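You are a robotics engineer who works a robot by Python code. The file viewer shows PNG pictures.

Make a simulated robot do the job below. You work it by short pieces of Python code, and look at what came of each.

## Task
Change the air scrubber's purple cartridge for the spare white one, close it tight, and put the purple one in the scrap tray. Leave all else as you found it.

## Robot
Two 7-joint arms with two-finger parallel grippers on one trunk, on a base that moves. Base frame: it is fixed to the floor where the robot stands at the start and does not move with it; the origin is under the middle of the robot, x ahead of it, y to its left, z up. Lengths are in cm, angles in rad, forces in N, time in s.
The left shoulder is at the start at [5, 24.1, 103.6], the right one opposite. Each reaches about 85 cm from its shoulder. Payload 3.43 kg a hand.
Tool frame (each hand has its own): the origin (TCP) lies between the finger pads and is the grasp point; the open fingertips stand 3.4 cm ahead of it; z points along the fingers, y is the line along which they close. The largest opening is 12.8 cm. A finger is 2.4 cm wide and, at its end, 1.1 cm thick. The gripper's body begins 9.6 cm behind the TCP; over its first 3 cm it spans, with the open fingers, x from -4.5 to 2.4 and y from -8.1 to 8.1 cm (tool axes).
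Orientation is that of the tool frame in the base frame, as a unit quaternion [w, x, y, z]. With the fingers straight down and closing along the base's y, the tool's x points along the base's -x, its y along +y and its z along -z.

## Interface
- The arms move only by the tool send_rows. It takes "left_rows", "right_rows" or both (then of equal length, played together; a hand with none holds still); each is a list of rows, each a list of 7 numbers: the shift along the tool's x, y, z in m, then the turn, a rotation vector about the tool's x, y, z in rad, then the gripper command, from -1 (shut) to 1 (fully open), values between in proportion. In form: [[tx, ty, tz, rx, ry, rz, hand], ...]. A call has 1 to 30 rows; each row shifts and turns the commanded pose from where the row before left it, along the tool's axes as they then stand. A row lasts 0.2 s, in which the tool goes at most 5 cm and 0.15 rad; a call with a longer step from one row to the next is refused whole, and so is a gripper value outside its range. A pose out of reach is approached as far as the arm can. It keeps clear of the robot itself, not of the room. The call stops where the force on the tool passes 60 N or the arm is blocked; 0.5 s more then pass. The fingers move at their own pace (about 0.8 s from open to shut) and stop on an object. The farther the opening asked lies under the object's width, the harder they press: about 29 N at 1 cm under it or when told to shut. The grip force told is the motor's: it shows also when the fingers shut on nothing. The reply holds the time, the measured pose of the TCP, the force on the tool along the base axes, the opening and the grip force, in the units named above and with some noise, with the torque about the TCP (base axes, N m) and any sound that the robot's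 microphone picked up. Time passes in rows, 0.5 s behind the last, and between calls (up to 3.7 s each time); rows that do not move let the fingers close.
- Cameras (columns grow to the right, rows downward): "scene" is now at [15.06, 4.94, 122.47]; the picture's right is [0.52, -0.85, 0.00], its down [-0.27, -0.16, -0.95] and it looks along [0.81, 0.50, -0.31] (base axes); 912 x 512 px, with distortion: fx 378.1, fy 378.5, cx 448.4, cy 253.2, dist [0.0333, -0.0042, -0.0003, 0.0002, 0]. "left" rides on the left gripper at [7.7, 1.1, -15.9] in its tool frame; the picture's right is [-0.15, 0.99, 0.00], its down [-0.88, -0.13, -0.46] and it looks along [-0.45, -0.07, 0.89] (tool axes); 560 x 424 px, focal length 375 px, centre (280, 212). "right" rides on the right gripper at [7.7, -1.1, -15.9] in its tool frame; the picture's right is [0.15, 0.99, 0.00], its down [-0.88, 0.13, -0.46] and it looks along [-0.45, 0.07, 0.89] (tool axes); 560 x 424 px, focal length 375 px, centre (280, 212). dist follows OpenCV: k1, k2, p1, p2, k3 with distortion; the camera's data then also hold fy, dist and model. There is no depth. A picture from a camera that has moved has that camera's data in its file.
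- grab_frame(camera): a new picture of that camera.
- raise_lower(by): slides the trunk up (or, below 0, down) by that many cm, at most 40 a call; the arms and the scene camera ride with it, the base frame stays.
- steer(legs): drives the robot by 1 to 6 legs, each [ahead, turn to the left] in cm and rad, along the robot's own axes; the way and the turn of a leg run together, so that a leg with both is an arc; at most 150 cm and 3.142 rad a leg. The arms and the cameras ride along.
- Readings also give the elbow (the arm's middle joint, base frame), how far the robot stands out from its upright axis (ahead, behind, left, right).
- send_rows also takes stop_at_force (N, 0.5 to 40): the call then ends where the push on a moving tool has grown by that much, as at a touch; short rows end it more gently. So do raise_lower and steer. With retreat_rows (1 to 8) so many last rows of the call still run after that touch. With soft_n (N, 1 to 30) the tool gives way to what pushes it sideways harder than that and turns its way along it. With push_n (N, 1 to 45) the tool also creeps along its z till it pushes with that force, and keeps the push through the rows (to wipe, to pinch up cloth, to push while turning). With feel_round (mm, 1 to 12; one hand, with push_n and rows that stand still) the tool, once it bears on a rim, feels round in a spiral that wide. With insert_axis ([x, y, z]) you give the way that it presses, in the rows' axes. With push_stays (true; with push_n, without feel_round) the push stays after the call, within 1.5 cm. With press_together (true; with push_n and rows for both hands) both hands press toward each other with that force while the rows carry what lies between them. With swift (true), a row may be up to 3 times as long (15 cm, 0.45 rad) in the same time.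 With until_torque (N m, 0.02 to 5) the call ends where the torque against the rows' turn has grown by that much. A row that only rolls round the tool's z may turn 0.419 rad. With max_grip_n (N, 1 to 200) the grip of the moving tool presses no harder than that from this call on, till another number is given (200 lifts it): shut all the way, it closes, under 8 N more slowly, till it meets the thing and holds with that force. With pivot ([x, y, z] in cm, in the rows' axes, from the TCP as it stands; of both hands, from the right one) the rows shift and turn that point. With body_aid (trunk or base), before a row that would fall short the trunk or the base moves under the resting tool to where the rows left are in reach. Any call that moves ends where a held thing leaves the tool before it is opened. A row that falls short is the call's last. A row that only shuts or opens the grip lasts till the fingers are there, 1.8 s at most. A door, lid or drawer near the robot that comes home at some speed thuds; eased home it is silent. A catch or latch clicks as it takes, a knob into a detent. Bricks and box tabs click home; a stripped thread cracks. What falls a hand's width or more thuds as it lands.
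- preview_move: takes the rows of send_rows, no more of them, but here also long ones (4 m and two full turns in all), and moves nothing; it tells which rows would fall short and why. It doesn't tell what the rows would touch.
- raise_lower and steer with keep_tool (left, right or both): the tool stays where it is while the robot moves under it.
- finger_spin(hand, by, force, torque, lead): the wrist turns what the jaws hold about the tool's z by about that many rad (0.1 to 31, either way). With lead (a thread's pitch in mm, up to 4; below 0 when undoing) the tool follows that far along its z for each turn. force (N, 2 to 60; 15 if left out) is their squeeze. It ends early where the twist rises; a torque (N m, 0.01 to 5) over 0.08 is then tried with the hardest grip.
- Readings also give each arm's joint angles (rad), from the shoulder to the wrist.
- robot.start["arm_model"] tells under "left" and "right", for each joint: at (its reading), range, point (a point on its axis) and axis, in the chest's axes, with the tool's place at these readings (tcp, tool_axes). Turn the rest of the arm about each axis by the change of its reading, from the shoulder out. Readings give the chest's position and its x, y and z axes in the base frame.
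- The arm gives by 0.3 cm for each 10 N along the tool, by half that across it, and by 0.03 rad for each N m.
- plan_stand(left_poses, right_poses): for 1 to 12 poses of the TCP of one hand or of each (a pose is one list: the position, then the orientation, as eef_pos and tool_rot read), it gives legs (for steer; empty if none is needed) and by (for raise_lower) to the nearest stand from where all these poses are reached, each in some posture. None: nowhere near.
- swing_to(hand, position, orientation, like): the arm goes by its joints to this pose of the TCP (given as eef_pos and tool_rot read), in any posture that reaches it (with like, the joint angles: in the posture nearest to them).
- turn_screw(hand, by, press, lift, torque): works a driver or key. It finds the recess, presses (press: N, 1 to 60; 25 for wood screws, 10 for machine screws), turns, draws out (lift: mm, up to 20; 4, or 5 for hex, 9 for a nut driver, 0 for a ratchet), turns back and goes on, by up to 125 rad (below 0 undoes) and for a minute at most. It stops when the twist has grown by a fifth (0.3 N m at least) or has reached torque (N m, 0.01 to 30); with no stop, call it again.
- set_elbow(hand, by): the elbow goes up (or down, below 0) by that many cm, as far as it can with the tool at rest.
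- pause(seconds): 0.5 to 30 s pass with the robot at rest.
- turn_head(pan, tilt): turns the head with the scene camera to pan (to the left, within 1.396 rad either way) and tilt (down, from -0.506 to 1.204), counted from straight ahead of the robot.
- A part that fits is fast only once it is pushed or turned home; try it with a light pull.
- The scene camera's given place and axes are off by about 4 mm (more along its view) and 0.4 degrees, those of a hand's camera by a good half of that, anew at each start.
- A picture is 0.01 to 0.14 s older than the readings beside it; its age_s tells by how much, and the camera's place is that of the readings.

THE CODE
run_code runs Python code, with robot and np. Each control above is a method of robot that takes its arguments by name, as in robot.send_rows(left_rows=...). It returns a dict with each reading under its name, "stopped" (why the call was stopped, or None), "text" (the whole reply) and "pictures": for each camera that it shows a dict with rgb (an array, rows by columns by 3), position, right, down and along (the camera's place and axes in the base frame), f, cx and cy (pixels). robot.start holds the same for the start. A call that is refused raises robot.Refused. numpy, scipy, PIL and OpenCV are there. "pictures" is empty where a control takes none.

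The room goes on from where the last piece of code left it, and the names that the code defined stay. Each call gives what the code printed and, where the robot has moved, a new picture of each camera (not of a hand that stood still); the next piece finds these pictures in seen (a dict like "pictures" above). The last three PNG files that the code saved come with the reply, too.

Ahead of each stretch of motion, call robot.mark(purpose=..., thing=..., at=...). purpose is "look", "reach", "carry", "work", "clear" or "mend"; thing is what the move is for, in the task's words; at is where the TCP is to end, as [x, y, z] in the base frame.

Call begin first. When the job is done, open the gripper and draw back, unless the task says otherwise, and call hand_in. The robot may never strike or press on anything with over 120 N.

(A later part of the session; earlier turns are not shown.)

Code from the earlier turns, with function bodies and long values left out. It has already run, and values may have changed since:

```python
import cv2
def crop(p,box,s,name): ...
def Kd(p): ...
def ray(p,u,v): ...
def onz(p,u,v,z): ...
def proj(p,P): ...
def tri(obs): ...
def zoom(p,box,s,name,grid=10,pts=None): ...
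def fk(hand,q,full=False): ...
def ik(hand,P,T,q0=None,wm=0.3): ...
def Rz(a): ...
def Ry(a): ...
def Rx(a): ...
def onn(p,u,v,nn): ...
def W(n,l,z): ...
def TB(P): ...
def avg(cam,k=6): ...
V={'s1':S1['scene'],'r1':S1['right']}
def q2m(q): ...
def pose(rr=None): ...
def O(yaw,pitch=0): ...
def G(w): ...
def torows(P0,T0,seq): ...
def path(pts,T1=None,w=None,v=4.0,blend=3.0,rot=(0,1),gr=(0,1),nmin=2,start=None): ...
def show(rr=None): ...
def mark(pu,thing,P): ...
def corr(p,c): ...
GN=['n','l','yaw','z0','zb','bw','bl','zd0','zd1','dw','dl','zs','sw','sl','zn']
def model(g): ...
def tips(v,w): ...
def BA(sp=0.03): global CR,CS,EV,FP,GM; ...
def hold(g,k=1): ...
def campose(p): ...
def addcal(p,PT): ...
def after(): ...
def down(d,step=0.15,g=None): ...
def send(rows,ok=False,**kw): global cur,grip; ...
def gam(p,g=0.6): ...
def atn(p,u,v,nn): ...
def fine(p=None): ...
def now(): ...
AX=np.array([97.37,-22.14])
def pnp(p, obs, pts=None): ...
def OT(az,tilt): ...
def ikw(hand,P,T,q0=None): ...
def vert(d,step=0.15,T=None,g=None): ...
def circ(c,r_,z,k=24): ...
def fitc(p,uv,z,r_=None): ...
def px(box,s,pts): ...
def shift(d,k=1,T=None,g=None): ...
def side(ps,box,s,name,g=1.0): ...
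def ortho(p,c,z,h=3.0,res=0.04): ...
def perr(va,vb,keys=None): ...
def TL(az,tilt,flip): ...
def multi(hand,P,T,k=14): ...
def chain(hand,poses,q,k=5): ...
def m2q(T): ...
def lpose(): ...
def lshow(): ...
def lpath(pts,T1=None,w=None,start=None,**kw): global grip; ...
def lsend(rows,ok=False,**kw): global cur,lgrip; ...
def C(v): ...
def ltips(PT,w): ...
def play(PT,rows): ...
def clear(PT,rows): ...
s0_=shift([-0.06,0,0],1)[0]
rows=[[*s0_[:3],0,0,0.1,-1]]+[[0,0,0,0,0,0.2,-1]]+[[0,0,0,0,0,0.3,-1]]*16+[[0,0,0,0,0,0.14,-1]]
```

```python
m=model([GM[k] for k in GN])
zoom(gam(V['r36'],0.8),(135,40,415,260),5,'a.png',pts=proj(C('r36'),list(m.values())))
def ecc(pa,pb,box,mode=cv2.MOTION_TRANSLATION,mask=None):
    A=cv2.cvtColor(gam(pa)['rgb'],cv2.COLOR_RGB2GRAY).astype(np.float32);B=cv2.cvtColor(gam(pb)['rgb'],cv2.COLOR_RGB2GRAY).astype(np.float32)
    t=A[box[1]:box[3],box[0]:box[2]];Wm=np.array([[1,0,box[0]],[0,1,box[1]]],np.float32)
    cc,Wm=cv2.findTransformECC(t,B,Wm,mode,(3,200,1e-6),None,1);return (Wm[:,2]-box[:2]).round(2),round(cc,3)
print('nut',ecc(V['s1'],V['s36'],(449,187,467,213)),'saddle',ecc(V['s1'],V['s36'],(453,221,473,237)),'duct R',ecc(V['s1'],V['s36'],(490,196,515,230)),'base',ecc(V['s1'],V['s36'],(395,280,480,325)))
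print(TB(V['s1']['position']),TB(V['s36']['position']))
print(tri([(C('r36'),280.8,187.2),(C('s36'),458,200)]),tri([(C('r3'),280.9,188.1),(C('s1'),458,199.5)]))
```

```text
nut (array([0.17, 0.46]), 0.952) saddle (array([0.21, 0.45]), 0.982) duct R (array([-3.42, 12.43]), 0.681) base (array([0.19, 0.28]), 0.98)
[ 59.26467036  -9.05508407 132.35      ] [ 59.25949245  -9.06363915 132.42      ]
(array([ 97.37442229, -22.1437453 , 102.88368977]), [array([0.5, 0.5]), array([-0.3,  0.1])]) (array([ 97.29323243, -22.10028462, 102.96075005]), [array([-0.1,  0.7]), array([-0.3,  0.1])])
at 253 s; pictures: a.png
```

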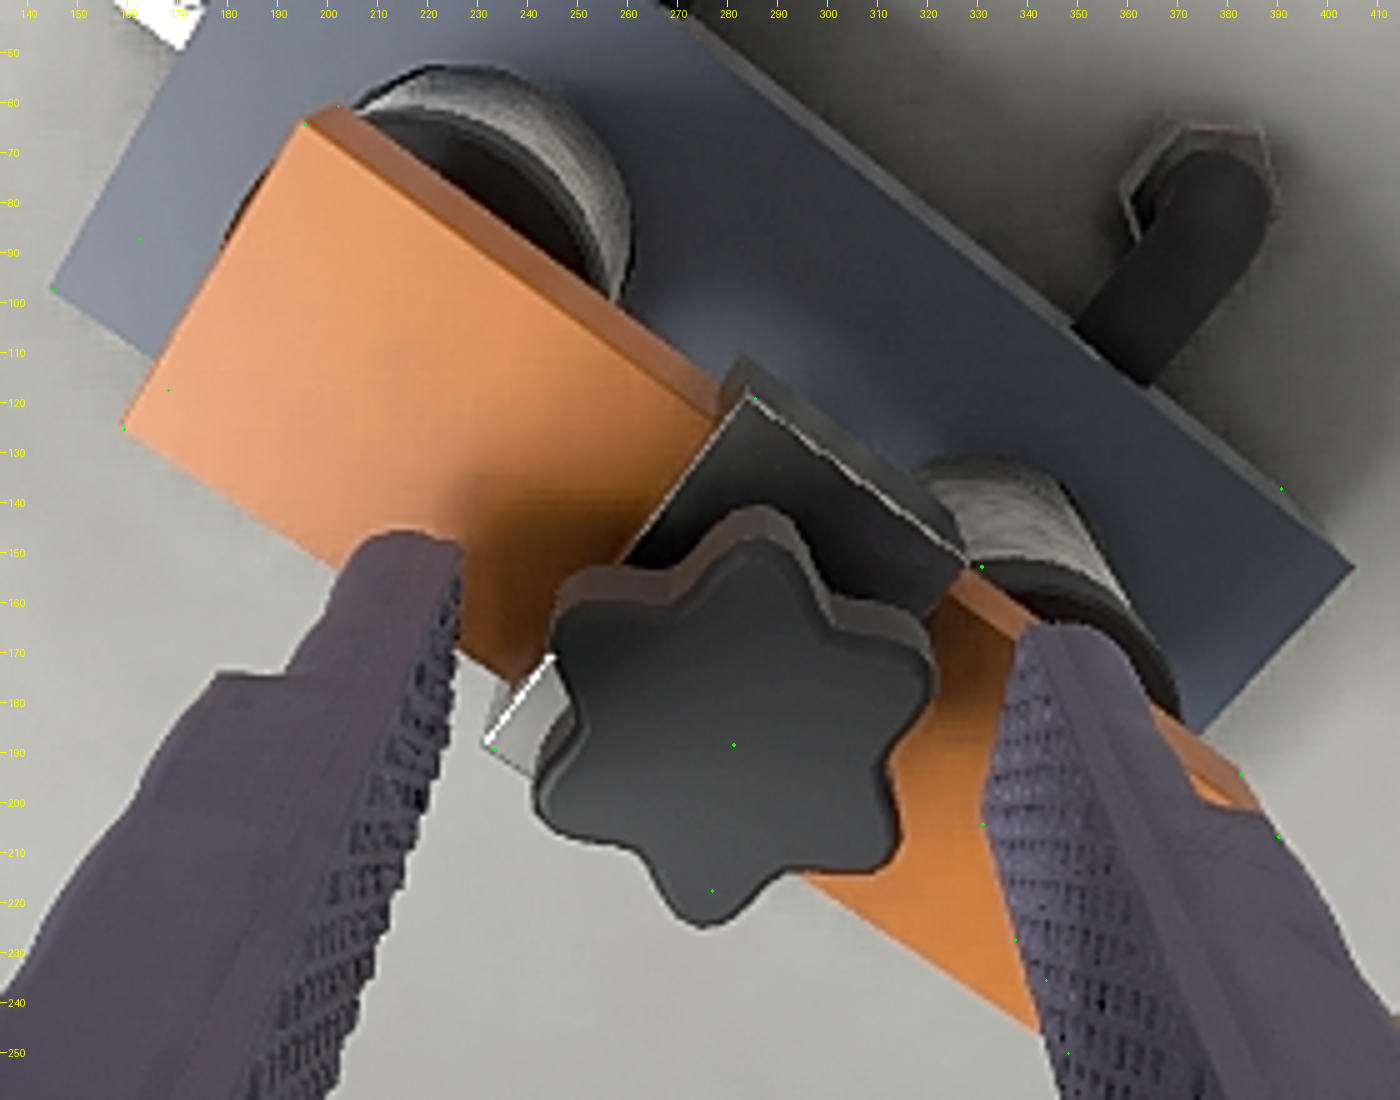

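```python
grip=G(6.0)
P0,T0=now();PE=np.array([84,-38,116.])
mark('clear','star nut',PE)
rows=path([(*P0[:2],113),PE],T0,w=12.8,v=4,blend=4,gr=(0.15,0.8),start=(P0,T0))
print(robot.preview_move(right_rows=rows)['text'])
send(rows)
V['s37']=avg('scene',5)
side([V['s1'],V['s37']],(320,150,590,350),3,'a.png')
side([V['s1'],V['s37']],(400,180,515,295),7,'b.png',0.7)
```

```text
every row is in reach
t 255.9 P [ 84.15 -37.92 116.1 ] yaw,tilt [-151.3   -0.2   -0.6] F [ 0.8 -0.1  0. ] M [-0.01  0.01  0.  ] w 12.75 gf 0.1 q [ 2.24  1.05 -1.7   1.79 -1.14  1.94  0.31] stop: None
   > right joints allow a turn about the tool's z of: [2.793, -3.316]
   fine [ 84.07 -38.   116.09] [-151.6   -0.5   -0.4]
scene [0. 0. 0.]
at 256 s; pictures: scene, right, a.png, b.png
```

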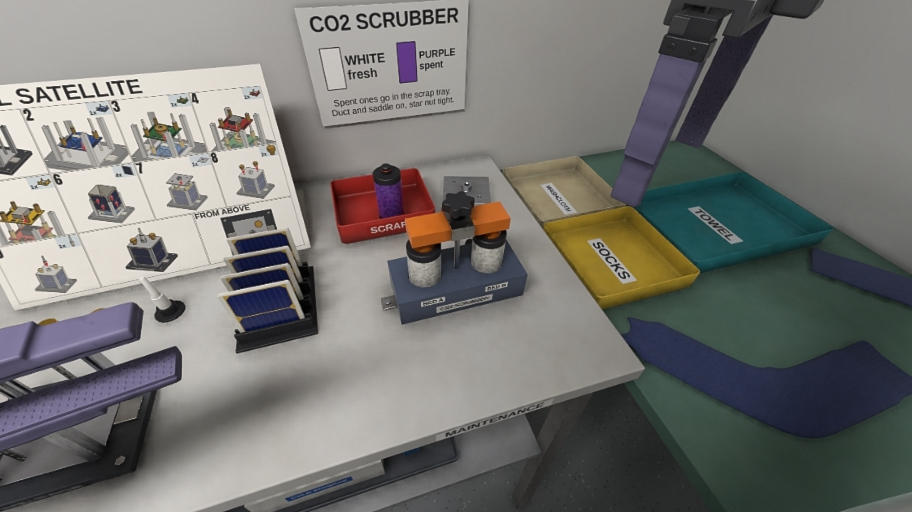

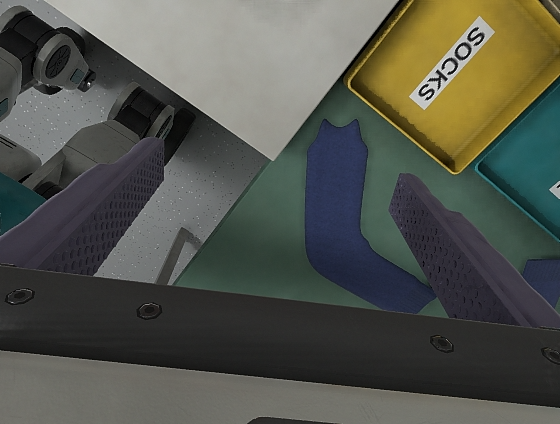

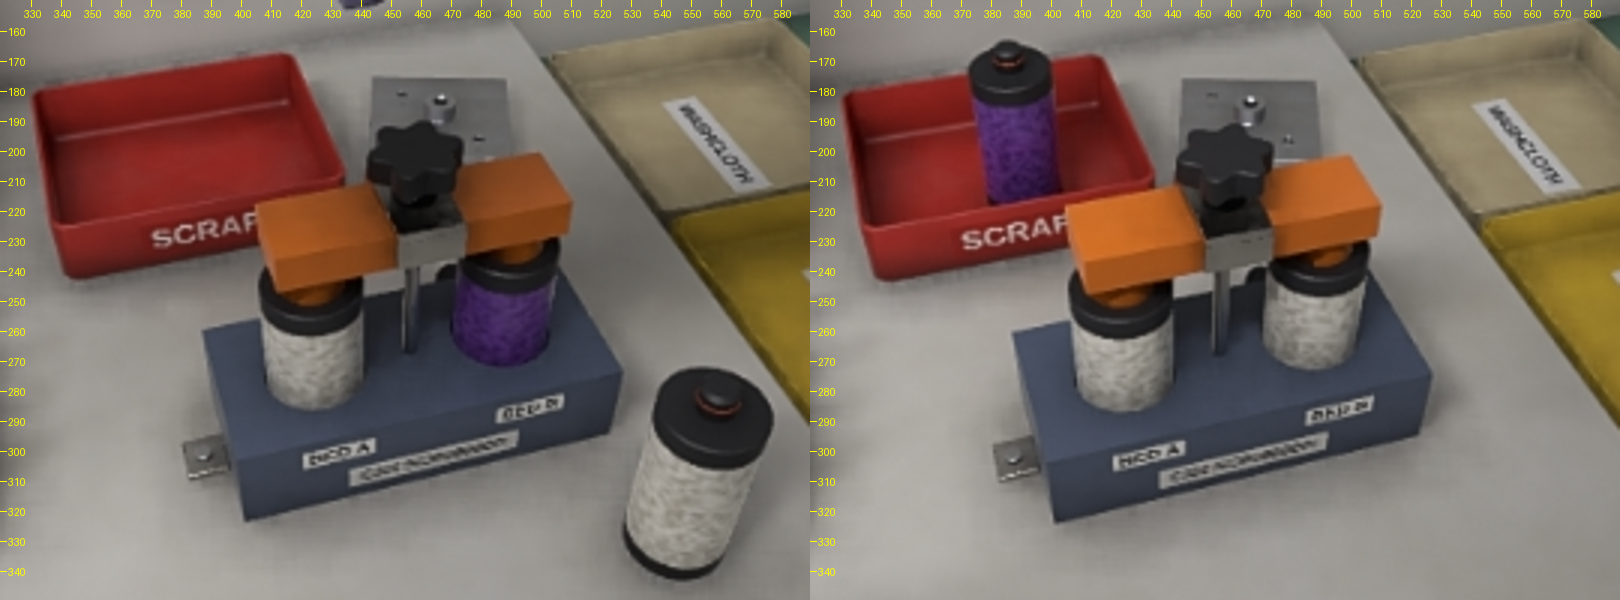

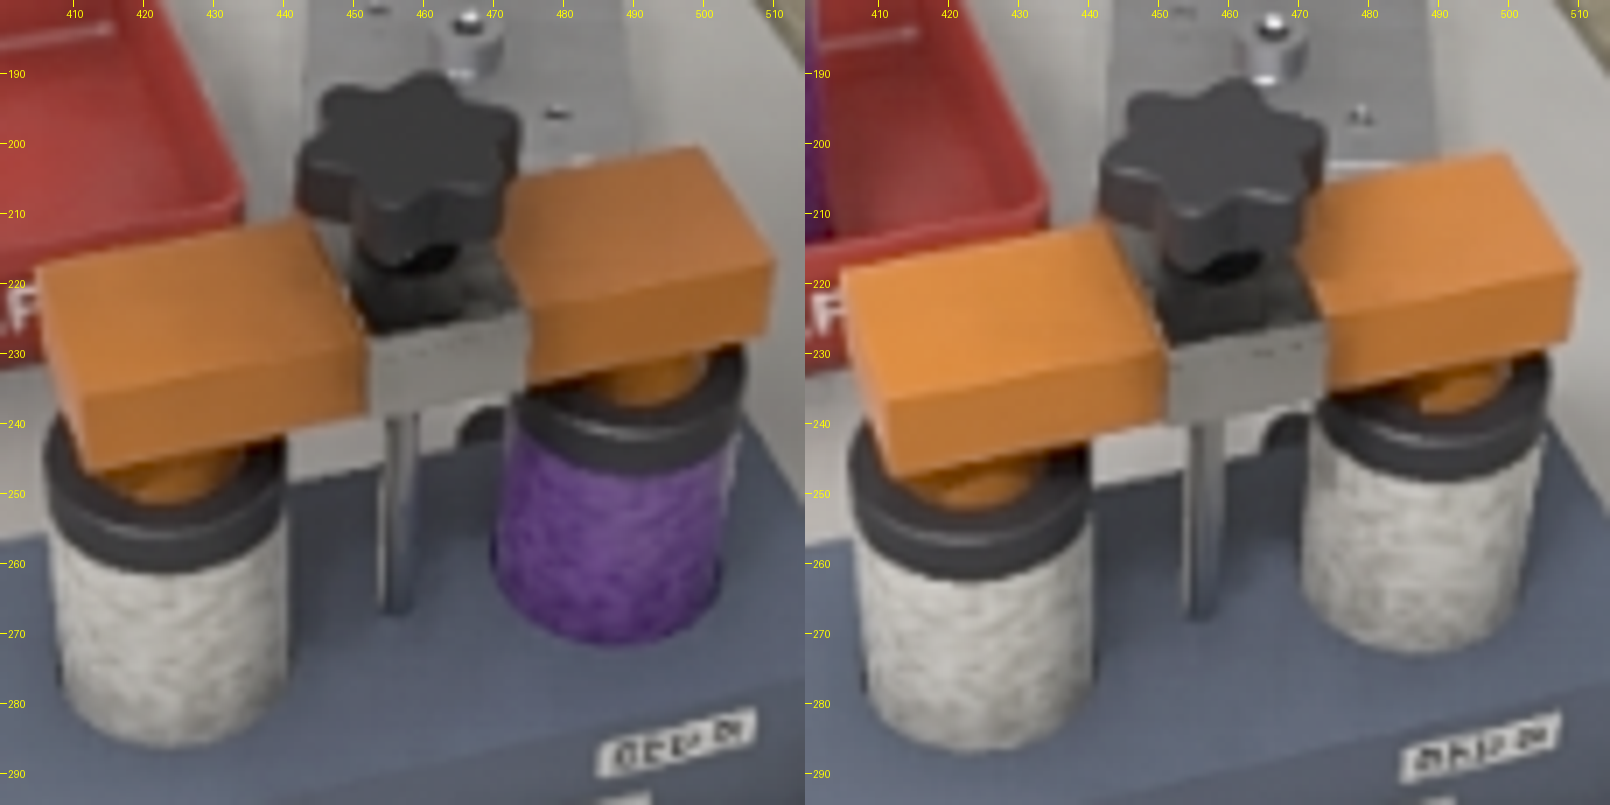

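Request:
hand_in()

```text
Handed in.
```

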